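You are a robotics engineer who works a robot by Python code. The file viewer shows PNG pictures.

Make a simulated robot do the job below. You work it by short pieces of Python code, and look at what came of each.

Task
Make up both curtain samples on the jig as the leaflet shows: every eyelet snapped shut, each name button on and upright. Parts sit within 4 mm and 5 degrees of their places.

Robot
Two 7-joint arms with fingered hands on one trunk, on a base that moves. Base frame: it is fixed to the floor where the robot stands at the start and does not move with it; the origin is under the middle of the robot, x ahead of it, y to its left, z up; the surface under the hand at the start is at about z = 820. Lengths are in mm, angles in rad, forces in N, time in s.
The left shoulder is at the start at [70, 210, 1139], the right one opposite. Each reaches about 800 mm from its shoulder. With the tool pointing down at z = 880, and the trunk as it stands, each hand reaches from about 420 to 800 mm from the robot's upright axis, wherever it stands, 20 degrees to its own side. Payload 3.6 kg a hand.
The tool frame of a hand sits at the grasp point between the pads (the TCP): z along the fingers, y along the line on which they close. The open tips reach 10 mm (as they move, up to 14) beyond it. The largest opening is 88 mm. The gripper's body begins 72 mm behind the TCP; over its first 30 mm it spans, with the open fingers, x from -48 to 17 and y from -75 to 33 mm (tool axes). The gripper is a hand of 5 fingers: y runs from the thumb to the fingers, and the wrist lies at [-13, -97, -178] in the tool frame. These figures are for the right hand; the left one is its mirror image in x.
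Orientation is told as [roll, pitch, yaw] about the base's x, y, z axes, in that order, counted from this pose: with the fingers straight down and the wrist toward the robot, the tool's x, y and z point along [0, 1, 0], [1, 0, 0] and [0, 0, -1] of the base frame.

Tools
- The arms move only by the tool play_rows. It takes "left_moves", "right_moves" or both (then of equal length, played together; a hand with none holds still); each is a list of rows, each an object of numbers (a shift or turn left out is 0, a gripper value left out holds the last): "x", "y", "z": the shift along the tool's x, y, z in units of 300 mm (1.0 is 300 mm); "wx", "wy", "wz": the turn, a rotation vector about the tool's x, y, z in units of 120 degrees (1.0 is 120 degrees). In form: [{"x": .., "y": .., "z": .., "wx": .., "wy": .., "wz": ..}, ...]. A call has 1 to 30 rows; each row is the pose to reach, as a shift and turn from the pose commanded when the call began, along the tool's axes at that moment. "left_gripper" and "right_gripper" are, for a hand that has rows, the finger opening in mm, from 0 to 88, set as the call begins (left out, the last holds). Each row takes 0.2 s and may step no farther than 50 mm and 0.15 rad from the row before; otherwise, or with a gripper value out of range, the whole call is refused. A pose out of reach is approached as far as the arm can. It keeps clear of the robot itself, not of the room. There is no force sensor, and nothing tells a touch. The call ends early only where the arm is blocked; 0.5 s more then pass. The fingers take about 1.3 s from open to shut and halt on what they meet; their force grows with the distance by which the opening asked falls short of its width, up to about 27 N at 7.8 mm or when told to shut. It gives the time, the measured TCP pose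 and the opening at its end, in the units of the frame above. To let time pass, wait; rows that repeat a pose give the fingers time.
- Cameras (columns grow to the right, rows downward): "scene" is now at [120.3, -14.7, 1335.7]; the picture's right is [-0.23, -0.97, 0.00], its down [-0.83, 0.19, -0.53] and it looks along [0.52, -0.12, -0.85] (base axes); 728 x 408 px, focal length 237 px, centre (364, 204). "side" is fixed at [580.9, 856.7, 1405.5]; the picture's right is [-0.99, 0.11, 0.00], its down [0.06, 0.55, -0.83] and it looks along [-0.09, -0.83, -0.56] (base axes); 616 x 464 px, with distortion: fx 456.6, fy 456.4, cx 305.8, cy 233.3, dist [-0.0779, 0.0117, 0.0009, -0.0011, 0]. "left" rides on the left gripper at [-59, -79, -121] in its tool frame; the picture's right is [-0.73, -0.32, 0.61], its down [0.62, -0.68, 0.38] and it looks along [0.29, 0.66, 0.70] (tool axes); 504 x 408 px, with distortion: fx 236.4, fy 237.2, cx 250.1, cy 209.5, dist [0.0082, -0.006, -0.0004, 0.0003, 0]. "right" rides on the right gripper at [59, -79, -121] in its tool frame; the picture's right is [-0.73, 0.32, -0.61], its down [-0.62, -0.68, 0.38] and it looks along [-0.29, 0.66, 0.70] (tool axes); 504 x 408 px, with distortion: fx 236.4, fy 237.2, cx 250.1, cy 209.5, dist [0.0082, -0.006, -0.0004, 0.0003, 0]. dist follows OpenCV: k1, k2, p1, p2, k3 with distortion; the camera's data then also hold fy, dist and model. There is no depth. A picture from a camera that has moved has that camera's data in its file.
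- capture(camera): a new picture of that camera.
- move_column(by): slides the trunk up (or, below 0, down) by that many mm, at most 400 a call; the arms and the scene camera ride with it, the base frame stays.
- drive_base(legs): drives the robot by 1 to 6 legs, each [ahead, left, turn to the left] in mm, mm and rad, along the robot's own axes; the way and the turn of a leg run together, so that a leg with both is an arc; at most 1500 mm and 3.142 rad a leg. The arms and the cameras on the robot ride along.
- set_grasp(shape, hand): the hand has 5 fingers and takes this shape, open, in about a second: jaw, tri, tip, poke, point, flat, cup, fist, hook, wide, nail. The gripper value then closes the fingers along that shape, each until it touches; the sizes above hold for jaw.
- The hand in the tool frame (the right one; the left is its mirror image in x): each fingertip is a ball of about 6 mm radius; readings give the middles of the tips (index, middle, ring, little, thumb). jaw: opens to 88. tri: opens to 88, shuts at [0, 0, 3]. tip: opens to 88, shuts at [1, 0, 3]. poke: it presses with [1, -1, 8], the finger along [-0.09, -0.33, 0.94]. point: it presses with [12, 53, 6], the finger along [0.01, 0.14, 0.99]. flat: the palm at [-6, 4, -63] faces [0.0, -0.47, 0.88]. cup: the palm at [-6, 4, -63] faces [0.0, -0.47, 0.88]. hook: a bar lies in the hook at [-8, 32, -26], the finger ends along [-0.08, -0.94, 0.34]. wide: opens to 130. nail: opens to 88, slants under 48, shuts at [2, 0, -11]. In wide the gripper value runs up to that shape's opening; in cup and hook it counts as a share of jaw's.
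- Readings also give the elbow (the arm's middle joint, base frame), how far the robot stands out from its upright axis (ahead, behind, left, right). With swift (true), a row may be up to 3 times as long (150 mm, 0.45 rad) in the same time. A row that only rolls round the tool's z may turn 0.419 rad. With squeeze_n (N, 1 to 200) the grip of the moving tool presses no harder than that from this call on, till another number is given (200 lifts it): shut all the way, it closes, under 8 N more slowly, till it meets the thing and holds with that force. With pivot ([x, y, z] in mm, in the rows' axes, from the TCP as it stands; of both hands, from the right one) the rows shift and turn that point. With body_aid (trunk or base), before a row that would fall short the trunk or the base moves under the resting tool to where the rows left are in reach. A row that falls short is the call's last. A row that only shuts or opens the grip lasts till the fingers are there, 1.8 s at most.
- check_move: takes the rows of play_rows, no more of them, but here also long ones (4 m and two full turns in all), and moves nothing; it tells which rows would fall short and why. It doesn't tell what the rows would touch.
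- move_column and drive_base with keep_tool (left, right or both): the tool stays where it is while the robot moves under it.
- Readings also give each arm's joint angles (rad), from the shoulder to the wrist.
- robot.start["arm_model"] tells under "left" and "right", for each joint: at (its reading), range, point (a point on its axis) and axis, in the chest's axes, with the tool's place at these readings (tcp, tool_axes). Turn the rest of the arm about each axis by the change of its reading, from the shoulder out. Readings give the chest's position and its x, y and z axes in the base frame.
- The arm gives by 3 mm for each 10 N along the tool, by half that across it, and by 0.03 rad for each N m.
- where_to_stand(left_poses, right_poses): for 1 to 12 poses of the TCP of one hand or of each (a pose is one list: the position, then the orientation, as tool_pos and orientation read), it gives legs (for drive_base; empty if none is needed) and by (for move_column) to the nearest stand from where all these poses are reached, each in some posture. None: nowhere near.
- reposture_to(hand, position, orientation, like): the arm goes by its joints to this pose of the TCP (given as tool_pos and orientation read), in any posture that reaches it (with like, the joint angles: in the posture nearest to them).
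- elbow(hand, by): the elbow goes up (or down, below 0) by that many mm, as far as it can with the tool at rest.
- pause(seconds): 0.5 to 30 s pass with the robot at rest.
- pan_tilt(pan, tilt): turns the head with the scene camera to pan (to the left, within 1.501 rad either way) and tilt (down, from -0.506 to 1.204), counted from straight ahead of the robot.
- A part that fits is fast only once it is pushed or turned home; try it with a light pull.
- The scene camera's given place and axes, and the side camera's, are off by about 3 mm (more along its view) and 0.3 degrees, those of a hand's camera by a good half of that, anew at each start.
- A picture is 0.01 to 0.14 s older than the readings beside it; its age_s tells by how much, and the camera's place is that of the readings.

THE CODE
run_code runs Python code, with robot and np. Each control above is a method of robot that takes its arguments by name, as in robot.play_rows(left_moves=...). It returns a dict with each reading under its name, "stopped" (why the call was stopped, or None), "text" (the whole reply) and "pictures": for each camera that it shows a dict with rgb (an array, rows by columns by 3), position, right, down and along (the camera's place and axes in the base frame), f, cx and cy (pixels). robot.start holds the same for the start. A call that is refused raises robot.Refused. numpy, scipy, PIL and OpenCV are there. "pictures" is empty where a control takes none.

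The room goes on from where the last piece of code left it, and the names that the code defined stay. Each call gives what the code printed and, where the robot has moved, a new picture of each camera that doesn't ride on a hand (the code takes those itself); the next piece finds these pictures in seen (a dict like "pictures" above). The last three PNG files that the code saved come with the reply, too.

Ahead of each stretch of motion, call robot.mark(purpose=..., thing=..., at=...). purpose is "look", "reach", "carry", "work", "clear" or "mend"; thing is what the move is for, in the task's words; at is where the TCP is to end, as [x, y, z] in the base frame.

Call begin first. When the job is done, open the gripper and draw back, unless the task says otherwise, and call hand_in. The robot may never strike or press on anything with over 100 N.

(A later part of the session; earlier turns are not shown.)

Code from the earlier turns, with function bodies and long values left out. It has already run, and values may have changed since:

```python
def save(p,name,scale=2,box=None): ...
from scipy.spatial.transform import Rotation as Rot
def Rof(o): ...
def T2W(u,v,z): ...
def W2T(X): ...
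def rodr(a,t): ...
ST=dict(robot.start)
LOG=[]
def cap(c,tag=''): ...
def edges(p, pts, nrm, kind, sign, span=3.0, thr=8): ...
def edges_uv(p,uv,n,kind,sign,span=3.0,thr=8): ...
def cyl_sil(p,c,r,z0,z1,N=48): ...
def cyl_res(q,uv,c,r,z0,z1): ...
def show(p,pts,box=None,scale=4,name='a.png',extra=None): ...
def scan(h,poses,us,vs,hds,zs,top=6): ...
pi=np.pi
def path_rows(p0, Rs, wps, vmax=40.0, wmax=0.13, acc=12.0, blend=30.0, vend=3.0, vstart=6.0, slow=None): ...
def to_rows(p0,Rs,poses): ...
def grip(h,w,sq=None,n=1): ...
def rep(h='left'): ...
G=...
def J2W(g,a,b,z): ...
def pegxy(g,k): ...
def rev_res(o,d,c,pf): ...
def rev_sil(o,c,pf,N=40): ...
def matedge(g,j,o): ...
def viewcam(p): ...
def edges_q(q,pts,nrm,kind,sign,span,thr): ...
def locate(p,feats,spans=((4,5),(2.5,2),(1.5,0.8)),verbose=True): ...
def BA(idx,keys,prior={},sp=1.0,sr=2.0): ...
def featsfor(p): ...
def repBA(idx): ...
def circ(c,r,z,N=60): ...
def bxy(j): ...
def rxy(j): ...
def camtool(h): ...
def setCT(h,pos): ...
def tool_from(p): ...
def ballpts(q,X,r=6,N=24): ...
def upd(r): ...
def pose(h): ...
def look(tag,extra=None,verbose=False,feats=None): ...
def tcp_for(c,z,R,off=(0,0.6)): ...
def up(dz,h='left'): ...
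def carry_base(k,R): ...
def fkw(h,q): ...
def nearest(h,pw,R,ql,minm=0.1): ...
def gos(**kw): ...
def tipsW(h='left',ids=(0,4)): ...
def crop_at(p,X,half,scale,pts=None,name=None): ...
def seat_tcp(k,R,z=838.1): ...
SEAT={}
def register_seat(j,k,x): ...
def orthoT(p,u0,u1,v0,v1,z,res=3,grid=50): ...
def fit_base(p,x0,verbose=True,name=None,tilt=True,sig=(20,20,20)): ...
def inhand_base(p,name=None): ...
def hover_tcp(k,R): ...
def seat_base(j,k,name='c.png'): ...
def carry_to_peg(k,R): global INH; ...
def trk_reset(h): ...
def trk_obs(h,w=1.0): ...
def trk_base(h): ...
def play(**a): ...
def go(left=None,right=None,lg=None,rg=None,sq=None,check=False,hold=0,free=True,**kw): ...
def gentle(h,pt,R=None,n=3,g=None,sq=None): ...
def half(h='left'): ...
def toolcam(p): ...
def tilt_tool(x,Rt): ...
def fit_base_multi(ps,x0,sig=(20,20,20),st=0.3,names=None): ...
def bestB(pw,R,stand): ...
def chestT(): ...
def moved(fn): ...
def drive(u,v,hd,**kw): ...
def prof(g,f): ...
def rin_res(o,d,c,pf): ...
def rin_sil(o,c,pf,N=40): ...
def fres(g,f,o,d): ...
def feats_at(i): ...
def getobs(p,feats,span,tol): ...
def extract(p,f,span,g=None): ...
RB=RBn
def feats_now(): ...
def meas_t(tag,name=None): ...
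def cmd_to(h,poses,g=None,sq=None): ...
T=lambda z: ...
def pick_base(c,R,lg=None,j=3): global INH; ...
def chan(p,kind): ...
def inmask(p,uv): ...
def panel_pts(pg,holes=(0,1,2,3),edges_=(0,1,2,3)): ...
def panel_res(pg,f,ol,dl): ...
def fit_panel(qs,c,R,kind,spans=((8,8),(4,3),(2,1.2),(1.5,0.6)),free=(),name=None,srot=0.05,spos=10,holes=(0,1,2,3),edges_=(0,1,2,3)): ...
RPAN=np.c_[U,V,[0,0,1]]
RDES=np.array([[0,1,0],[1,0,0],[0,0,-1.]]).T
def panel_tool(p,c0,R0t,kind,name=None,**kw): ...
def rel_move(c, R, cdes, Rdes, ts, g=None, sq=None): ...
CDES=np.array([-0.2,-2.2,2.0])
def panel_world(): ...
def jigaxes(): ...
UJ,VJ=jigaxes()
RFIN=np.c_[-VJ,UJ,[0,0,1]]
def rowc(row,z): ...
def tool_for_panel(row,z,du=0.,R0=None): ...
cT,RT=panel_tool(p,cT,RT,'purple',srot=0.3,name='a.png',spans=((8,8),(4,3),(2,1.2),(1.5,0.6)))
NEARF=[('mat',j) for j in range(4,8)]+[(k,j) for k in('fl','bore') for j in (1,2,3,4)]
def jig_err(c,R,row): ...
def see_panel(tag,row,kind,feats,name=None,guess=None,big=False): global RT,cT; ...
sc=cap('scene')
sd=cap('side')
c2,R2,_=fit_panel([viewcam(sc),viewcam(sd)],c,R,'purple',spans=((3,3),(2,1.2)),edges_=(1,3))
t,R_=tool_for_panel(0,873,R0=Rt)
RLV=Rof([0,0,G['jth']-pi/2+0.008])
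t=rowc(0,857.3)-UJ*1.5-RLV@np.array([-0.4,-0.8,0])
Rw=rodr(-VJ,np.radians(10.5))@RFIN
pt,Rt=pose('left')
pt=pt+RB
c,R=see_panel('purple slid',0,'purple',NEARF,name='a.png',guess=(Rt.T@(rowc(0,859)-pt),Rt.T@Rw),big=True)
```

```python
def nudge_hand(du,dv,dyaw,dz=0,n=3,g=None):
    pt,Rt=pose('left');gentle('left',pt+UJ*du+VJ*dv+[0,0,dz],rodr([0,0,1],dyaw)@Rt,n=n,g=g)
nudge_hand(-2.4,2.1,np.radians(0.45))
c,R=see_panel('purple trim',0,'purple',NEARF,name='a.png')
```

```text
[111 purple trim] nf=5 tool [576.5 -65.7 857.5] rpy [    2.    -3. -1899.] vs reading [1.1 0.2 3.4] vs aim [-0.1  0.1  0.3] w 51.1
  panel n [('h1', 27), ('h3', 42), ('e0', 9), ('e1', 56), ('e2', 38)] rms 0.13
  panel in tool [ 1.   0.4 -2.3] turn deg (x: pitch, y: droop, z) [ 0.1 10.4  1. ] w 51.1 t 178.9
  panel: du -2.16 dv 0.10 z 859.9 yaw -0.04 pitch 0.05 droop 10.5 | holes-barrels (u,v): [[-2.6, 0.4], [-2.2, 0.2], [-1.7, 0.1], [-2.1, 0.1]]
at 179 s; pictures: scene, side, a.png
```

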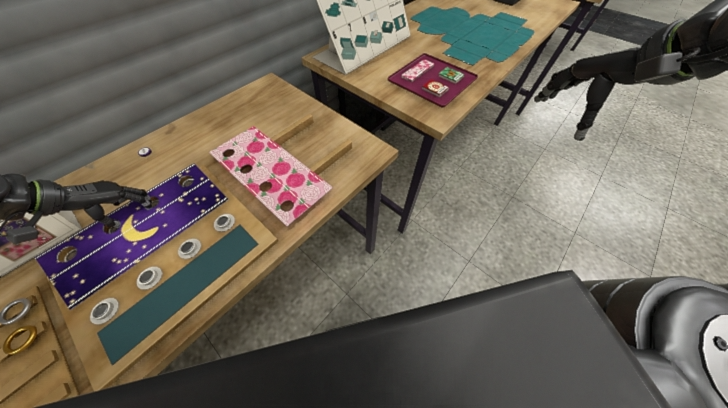

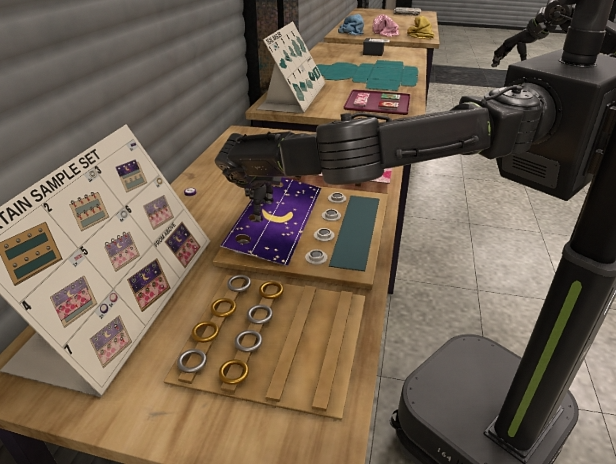

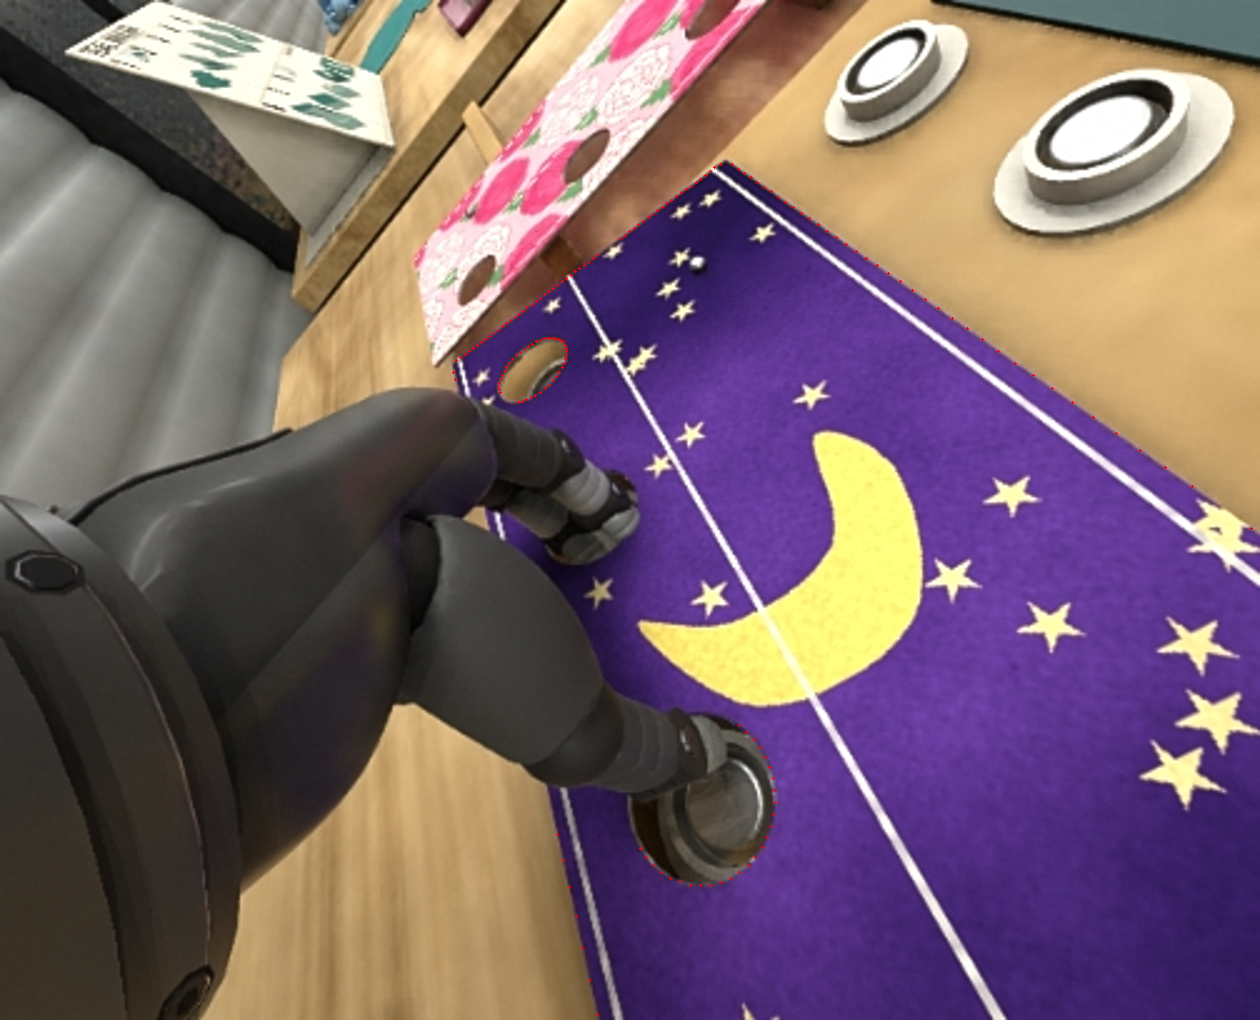

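```python
nudge_hand(1.2,0,0,n=2,g=69);rep()
Rw=rodr(-VJ,np.radians(2))@RFIN;pt,Rt=pose('left');pt=pt+RB
c,R=see_panel('purple down',0,'purple',NEARF,name='a.png',guess=(Rt.T@(rowc(0,844)-pt),Rt.T@Rw),big=True)
sd=cap('side');save(sd,'b.png',7,(205,165,345,285))
```

```text
left t=179.6 pos [575.5 -65.7 854.3] T [563.2 135.6 854.3] ori [0.002, -0.004, -1.895] w 70.2 tips [[-8.0, 39.8, 3.0], [6.8, 41.5, 3.2], [0.3, -41.8, 3.1]] err [-2.1  0.4 -3.2]
[112 purple down] nf=5 tool [576.7 -65.5 857.7] rpy [    2.    -4. -1897.] vs reading [1.2 0.2 3.4] vs aim [-1.   0.6  0.2] w 70.2
  panel n [('h1', 27), ('h2', 24), ('h3', 19), ('e0', 6), ('e1', 58), ('e2', 38)] rms 0.12
  panel in tool [ 1.6 -0.8 16.6] turn deg (x: pitch, y: droop, z) [0.2 0.1 1.1] w 70.2 t 179.6
  panel: du -1.48 dv 1.47 z 841.1 yaw -0.05 pitch 0.05 droop 0.2 | holes-barrels (u,v): [[-1.9, 1.8], [-1.5, 1.6], [-1.0, 1.5], [-1.5, 1.5]]
at 180 s; pictures: scene, side, a.png, b.png
```

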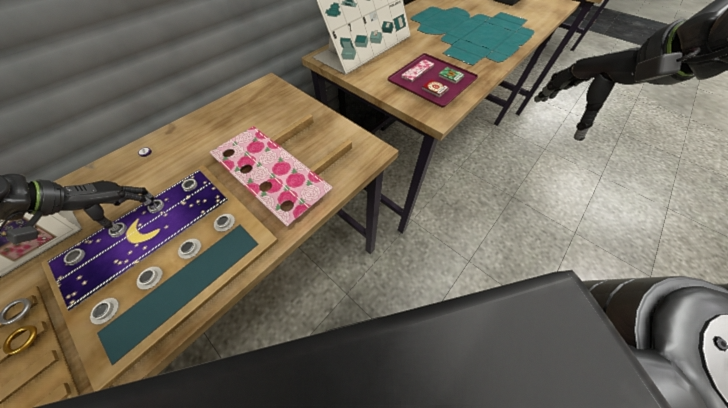

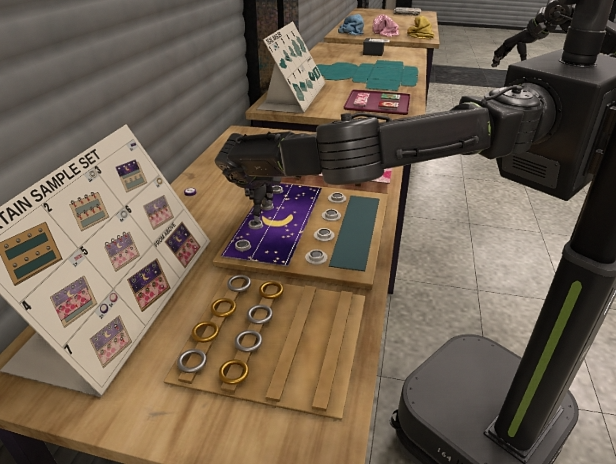

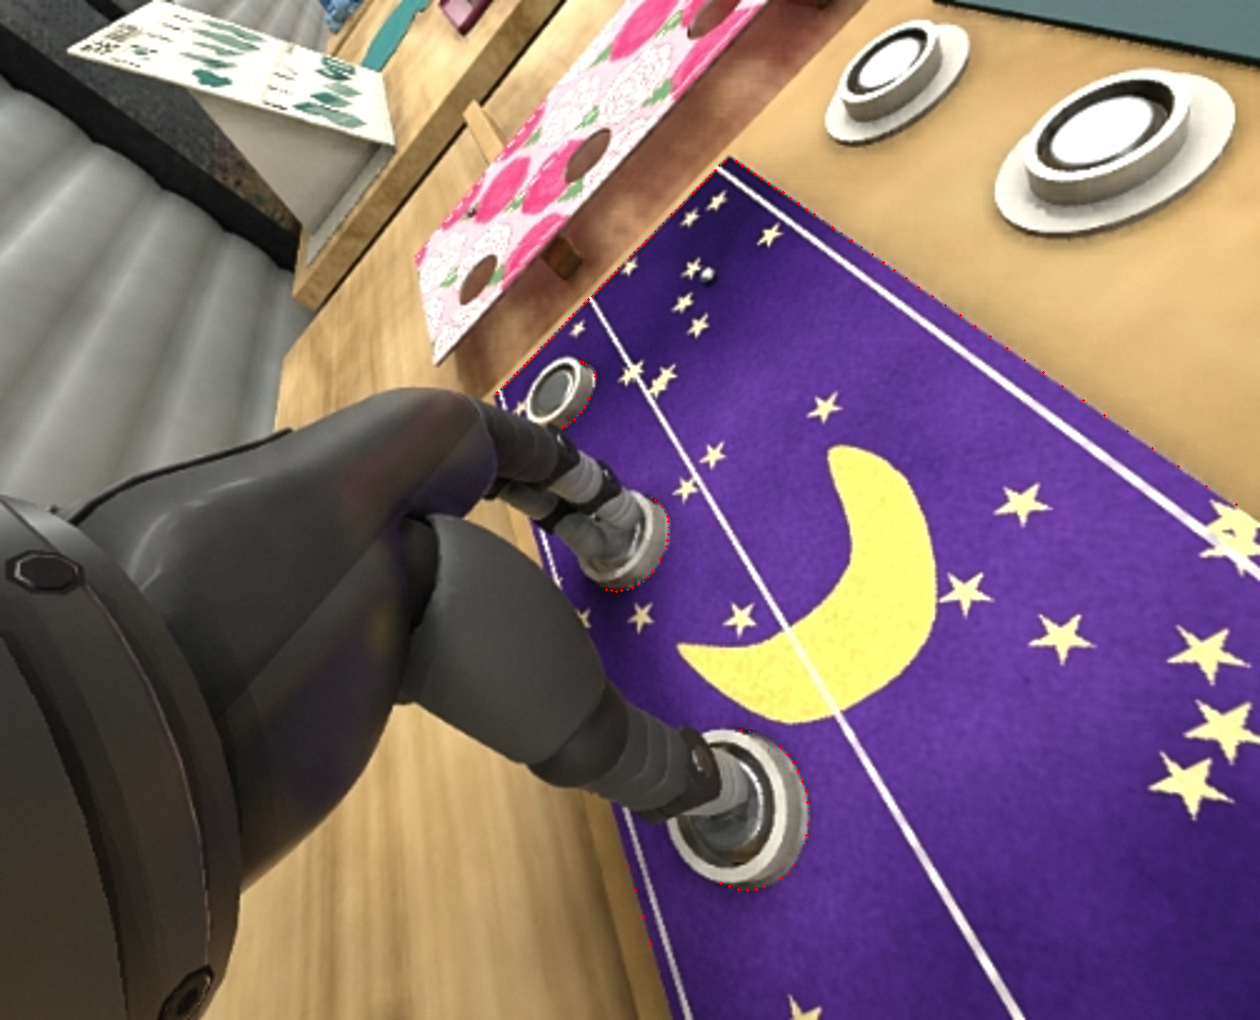

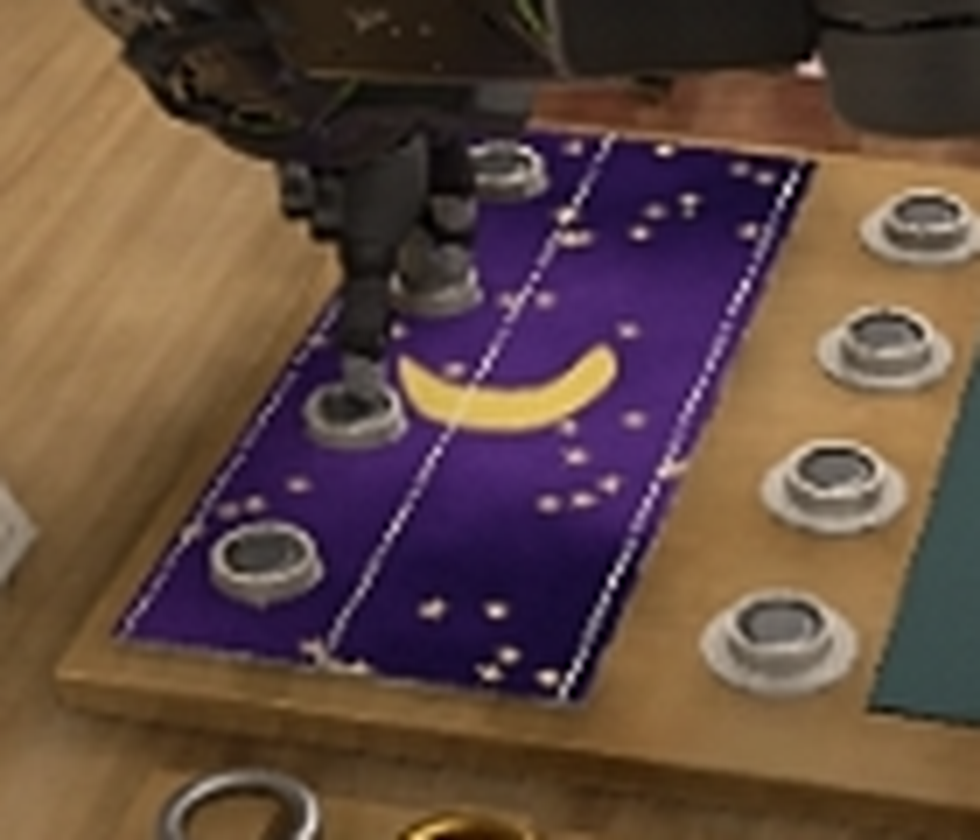

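```python
sc=cap('scene');locate(sc,NEARF[:8])
c2,R2,_=fit_panel([viewcam(sc),viewcam(sd if 'fix' in sd else LOG[1]),viewcam(LOG[10])],T2W(456,-118,852),RPAN,'pink',spans=((3,3),(2,1.2)));print(W2T(c2),np.degrees(Rot.from_matrix(RPAN.T@R2).as_rotvec()))
yaw=np.arctan2(R2[1,0],R2[0,0]);RK=Rof([0,0,yaw]);cK=np.r_[c2[:2],852.3];tgt=cK-RK@(CDES+[0,0,14])
robot.mark(purpose='reach',thing='pink curtain panel',at=(cK-RK@CDES).tolist())
half();p0,R0_=pose('left')
gos(left=[(p0+[0,0,45],R0_),(tgt+[0,0,35],RK),(tgt,RK)],vmax=42,wmax=0.14,blend=25,acc=9,vstart=5,vend=2.5);rep();print(ST['left_joint angles'])
p=cap('left','pink near');cT,RT=panel_tool(p,CDES+[0,0,14],RDES,'pink',name='a.png')
```

```text
scene  feats 8 dx [-0.3 -0.1  0.   2.   0.1 -1.2] rms px 0.10
  panel n [('h0', 48), ('h1', 48), ('h2', 48), ('h3', 48), ('e0', 60), ('e1', 56), ('e2', 56), ('e3', 60), ('h1', 46), ('h2', 47), ('h3', 46), ('e0', 44), ('e1', 57), ('e2', 49), ('h0', 48), ('h1', 48), ('h2', 48), ('h3', 46), ('e0', 60), ('e1', 56), ('e2', 60), ('e3', 60)] rms 0.22
[ 454.7 -117.6  851.1] [-0.2 -0.3  0.4]
left t=184.7 pos [ 388.9 -267.8  866.7] T [ 457.1 -118.3  866.7] ori [0.0, 0.002, -0.343] w 70.3 tips [[-8.0, 39.8, 3.0], [6.8, 41.5, 3.2], [0.3, -41.8, 3.1]] err [-0.1 -0.9 -1.6]
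[1.848, 0.524, -2.225, 1.82, 1.037, -1.262, 2.082]
  panel n [('h1', 27), ('h2', 24), ('h3', 30), ('e0', 6), ('e1', 38), ('e2', 36)] rms 0.17
  panel in tool [ 1.3 -1.2 17.5] turn deg (x: pitch, y: droop, z) [-0.1  0.1  0.2] w 70.3 t 184.7
at 185 s; pictures: scene, side, a.png
```

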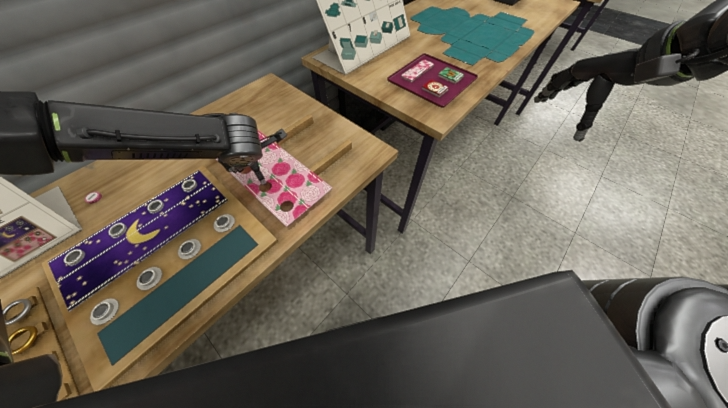

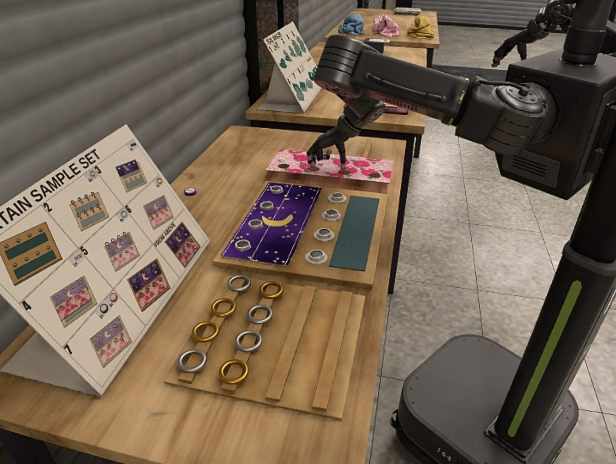

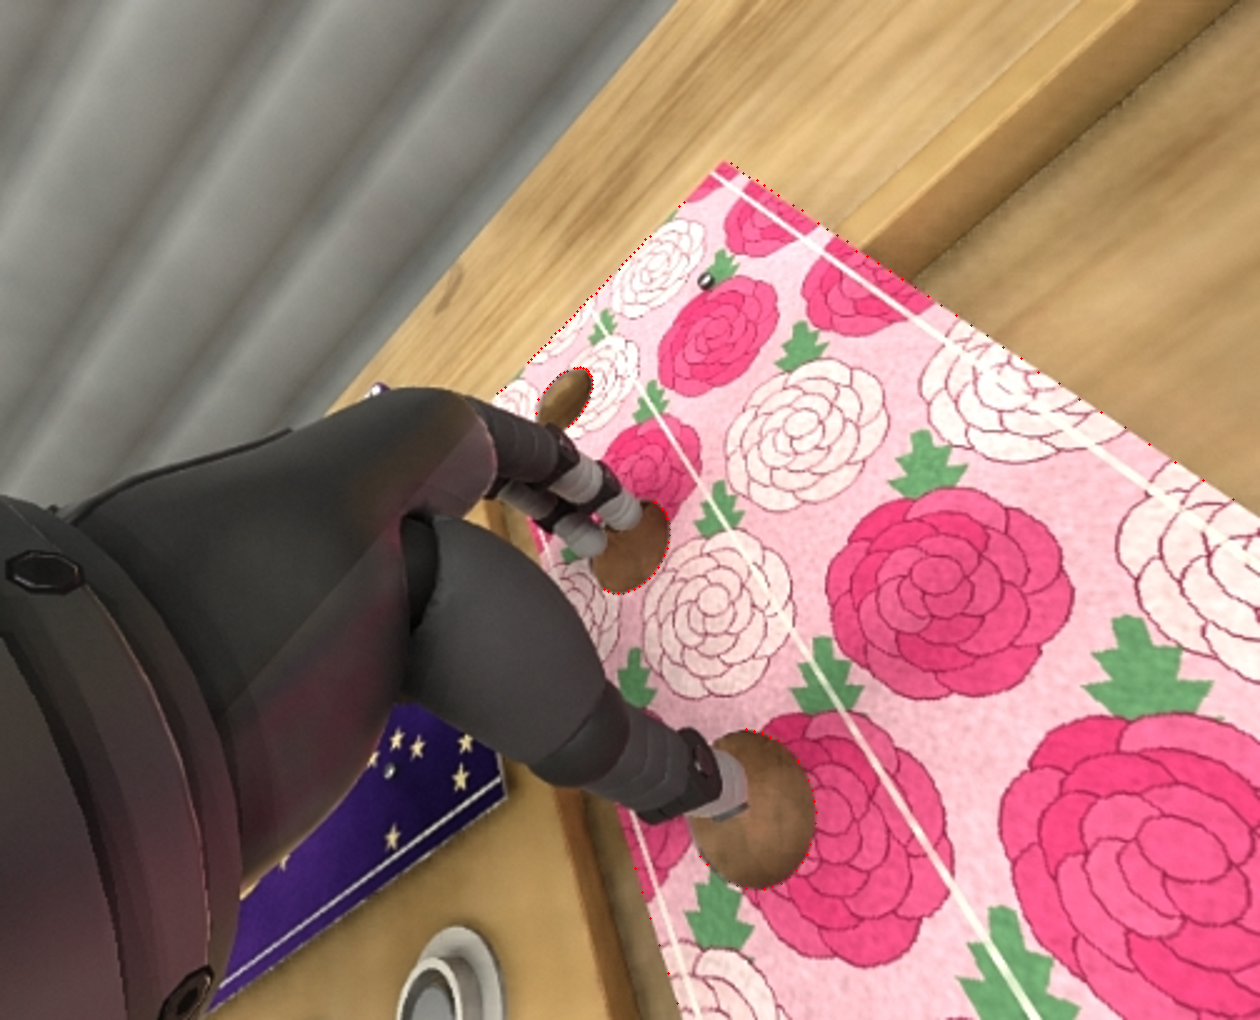

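```python
import inspect
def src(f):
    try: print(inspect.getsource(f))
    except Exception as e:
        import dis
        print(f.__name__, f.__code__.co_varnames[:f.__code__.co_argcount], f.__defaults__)
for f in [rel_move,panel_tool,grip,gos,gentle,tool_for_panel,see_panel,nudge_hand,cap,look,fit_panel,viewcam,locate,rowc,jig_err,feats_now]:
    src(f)
rep()
print(cT,RT,CDES,RDES)
```

```text
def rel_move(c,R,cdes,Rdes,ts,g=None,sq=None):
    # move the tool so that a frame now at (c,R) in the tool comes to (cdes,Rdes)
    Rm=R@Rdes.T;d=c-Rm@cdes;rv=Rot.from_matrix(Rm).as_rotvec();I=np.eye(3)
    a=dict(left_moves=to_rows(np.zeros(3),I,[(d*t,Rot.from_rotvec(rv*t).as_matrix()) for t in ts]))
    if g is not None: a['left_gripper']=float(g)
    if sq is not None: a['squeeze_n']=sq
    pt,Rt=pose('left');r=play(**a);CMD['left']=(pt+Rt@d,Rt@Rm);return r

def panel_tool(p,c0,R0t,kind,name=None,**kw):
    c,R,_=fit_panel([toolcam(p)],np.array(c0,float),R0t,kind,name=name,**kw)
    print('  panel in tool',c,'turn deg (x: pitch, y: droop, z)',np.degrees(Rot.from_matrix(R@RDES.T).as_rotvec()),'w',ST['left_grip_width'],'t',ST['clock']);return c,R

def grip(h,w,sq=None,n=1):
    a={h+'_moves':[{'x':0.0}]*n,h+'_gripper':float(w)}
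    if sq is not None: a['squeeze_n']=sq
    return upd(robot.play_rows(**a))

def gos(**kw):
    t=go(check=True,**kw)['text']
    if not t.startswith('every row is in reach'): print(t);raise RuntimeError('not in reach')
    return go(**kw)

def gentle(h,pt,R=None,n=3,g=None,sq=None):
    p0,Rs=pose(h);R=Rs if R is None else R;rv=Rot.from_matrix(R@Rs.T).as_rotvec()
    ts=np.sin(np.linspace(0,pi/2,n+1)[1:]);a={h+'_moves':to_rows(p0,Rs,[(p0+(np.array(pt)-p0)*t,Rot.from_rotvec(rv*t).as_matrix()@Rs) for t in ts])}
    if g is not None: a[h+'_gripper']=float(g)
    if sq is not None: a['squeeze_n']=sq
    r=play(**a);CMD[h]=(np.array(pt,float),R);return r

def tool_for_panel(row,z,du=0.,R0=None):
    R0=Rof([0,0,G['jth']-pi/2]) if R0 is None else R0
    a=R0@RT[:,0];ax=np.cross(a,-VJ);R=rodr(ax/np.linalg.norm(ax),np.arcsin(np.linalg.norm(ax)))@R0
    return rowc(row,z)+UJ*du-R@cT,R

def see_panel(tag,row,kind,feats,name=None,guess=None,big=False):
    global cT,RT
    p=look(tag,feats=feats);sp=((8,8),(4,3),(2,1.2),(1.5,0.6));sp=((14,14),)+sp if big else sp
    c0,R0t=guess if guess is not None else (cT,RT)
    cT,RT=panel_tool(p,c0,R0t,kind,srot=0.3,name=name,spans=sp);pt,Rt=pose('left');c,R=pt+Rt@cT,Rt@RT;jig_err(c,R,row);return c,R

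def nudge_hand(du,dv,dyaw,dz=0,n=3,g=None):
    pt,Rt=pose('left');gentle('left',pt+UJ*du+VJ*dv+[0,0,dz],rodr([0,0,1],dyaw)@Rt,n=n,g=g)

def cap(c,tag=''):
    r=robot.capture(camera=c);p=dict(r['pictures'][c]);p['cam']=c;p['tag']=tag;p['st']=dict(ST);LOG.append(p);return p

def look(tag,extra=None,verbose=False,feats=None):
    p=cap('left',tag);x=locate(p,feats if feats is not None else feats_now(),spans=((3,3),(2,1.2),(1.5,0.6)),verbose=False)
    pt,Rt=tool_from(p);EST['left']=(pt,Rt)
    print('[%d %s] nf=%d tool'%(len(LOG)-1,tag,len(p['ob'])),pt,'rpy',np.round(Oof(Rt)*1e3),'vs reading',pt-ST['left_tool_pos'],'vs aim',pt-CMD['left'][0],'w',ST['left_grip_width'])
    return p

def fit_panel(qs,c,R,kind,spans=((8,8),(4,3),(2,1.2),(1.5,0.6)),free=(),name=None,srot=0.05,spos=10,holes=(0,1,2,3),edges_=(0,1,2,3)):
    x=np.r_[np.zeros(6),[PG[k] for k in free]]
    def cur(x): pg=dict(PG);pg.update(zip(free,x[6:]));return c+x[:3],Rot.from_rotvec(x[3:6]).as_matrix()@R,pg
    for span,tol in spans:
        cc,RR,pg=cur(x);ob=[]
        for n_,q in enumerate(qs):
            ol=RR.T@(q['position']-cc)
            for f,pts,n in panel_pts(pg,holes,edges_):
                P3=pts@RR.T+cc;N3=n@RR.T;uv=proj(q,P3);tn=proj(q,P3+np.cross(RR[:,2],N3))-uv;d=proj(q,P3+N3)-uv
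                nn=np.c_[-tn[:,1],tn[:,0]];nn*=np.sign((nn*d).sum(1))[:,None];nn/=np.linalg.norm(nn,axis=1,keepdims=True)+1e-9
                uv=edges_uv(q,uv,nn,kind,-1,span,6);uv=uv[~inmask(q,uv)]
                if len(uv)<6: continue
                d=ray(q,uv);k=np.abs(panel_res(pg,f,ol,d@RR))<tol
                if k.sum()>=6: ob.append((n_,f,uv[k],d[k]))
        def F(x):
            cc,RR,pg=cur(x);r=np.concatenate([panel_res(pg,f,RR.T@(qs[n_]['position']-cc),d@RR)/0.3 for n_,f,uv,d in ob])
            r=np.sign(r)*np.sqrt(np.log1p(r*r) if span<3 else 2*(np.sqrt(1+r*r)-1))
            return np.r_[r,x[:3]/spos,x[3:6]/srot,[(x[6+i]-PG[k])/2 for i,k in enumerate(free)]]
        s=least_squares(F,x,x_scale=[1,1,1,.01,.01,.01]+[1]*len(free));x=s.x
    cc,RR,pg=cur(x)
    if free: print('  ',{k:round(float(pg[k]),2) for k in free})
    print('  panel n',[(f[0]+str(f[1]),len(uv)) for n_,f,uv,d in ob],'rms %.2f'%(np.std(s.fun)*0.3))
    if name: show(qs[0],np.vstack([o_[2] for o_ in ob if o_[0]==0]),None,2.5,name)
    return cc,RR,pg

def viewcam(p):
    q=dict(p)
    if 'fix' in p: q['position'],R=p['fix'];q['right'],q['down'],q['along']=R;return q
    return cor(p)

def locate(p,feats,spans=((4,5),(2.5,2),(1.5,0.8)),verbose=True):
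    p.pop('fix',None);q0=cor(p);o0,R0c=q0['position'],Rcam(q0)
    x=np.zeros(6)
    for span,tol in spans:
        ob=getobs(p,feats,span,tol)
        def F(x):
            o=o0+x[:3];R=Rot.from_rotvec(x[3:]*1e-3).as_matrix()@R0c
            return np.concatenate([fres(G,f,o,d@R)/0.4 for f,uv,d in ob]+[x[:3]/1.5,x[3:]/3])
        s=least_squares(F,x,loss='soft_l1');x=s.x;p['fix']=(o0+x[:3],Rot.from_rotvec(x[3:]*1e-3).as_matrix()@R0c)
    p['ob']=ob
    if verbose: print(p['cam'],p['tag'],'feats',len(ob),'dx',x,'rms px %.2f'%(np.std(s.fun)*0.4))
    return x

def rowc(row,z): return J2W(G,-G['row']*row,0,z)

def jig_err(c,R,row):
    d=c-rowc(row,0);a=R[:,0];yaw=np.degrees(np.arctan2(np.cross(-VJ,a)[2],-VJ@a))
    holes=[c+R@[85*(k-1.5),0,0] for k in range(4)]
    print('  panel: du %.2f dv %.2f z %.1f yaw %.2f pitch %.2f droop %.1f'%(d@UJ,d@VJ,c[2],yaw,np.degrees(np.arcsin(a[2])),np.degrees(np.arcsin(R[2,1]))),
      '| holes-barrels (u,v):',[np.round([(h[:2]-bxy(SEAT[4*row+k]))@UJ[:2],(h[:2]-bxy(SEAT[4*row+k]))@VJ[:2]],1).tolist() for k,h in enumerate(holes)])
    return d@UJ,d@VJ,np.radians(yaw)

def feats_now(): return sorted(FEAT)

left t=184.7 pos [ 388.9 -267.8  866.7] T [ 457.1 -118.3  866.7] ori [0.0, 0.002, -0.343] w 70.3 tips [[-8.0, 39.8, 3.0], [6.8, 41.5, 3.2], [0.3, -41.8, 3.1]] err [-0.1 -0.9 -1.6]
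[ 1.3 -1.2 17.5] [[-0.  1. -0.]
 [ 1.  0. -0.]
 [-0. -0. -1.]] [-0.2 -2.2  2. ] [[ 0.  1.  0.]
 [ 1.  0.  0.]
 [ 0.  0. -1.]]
at 185 s; pictures: none, as the robot has not moved
```

```python
robot.mark(purpose='reach',thing='pink curtain panel',at=[float(x) for x in pose('left')[0]+[0,0,-15.7]])
rel_move(cT,RT,np.array([-0.2,-2.2,1.6]),RT,[0.35,0.75,0.95,1])
p=cap('left','pink down');cT,RT=panel_tool(p,CDES,RDES,'pink',name='a.png');rep()
```

```text
panel n [('h1', 25), ('h3', 34), ('e0', 6), ('e1', 42), ('e2', 33)] rms 0.18
  panel in tool [-0.1 -2.6  0.9] turn deg (x: pitch, y: droop, z) [-0.1  0.1  0.2] w 70.3 t 185.8
left t=185.8 pos [ 390.1 -266.3  851.2] T [ 457.8 -116.4  851.2] ori [0.0, 0.002, -0.343] w 70.3 tips [[-8.0, 39.8, 3.0], [6.8, 41.5, 3.2], [0.3, -41.8, 3.1]] err [-0.2  0.4  0.4]
at 186 s; pictures: scene, side, a.png
```

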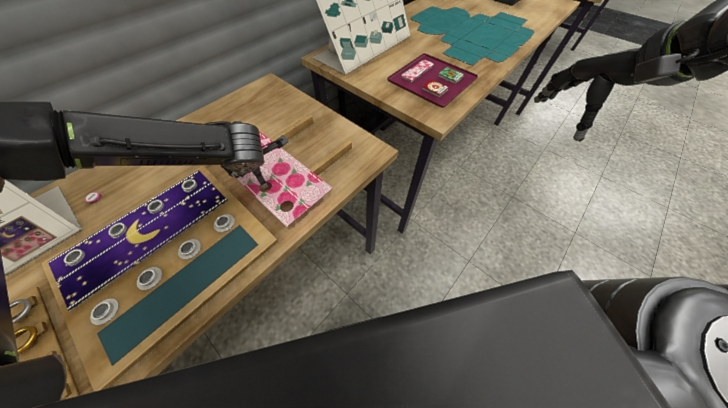

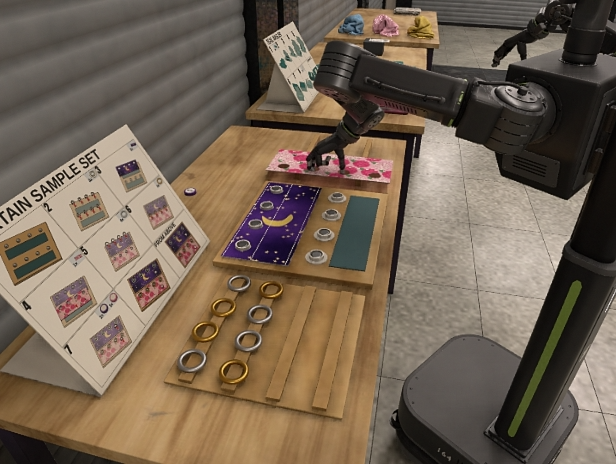

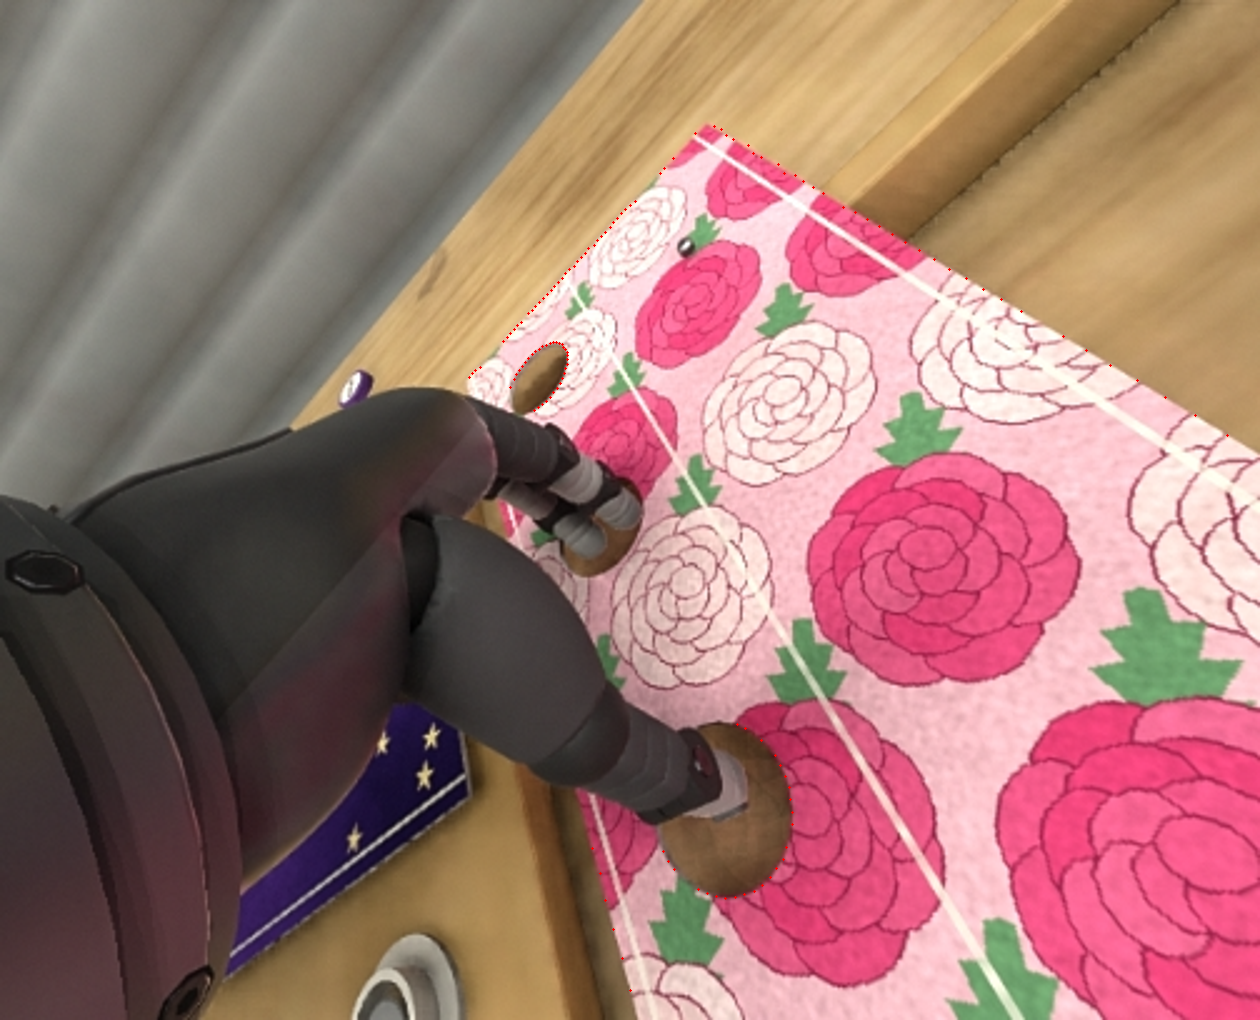

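```python
grip('left',45,sq=14)
p=cap('left','pink gripped');Rg=Rot.from_rotvec(np.radians([2,8,1])).as_matrix()@RDES
cT,RT=panel_tool(p,[-1.7,1.2,-11],Rg,'pink',name='a.png',spans=((14,14),(8,8),(4,3),(2,1.2),(1.5,0.6)),srot=0.3);rep()
```

```text
panel n [('h1', 12), ('h2', 8), ('h3', 40), ('e0', 7), ('e1', 38), ('e2', 34)] rms 0.19
  panel in tool [ -0.9   1.3 -12.7] turn deg (x: pitch, y: droop, z) [5.1 2.7 2.9] w 35.4 t 187.3
left t=187.3 pos [ 390.2 -266.3  851.1] T [ 457.8 -116.4  851.1] ori [-0.001, -0.002, -0.341] w 35.4 tips [[-6.8, 24.7, 2.8], [8.0, 20.0, 1.9], [0.6, -22.8, 2.0]] err [-0.1  0.4  0.3]
at 187 s; pictures: scene, side, a.png
```

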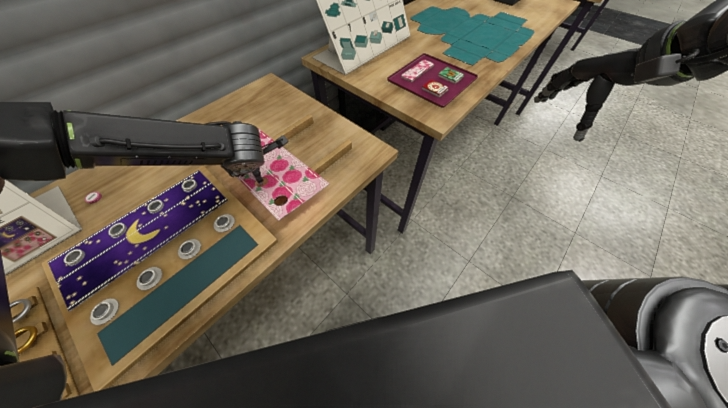

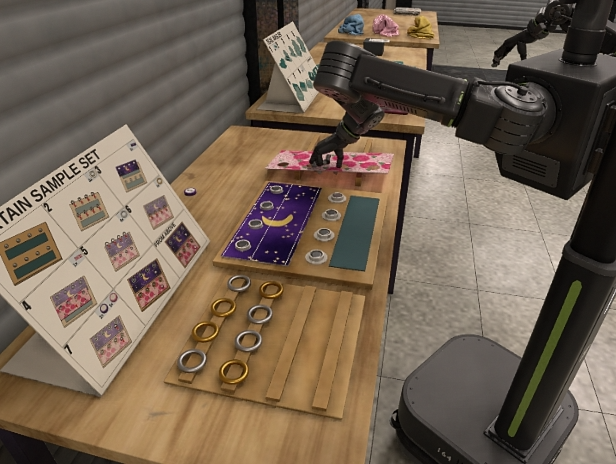

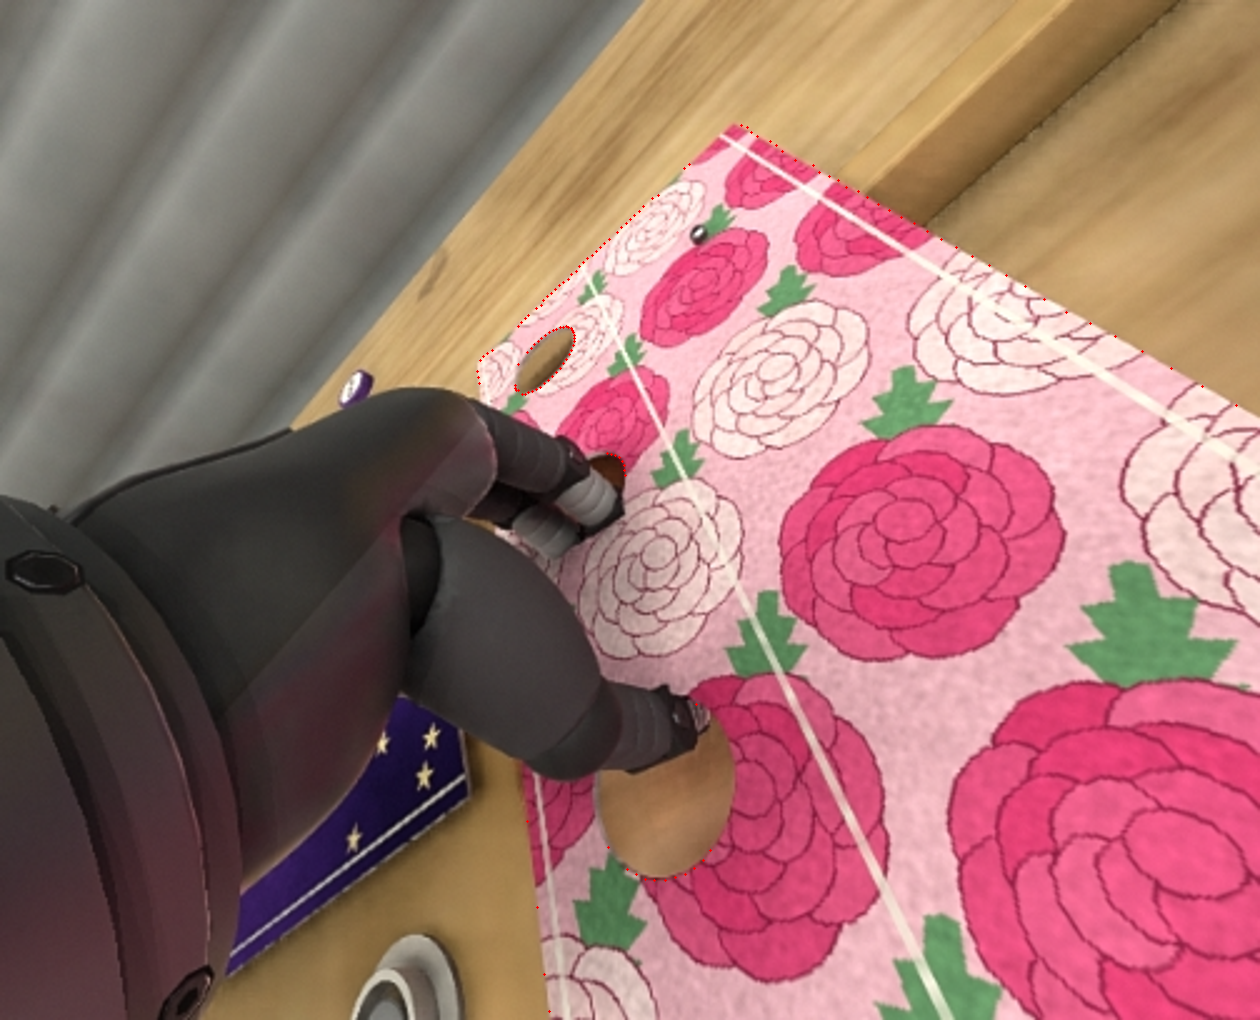

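```python
pt,Rt=pose('left')
pl,Rl=tool_for_panel(1,895)
robot.mark(purpose='carry',thing='pink curtain panel',at=[float(x) for x in tool_for_panel(1,857)[0]])
gos(left=[(pt+[0,0,67],Rt)],vmax=7,acc=2,vstart=2,vend=3)
p=cap('left','pink lifted');Rg=Rot.from_rotvec(np.radians([3.5,19.8,2.5])).as_matrix()@RDES
cT,RT=panel_tool(p,[-1.7,1.2,-12],Rg,'pink',name='a.png',spans=((14,14),(8,8),(4,3),(2,1.2),(1.5,0.6)),srot=0.3);rep()
```

```text
panel n [('h1', 14), ('h2', 7), ('h3', 39), ('e0', 9), ('e1', 49), ('e2', 33)] rms 0.20
  panel in tool [ -1.3   0.1 -12.3] turn deg (x: pitch, y: droop, z) [ 4.  15.7  2.6] w 37.4 t 190.0
left t=190.0 pos [ 389.4 -267.9  916. ] T [ 457.6 -118.2  916. ] ori [0.0, 0.001, -0.342] w 37.4 tips [[-8.2, 24.1, 2.6], [7.9, 22.2, 2.6], [-0.1, -27.1, 3.1]] err [-0.8 -1.6 -2.1]
at 190 s; pictures: scene, side, a.png
```

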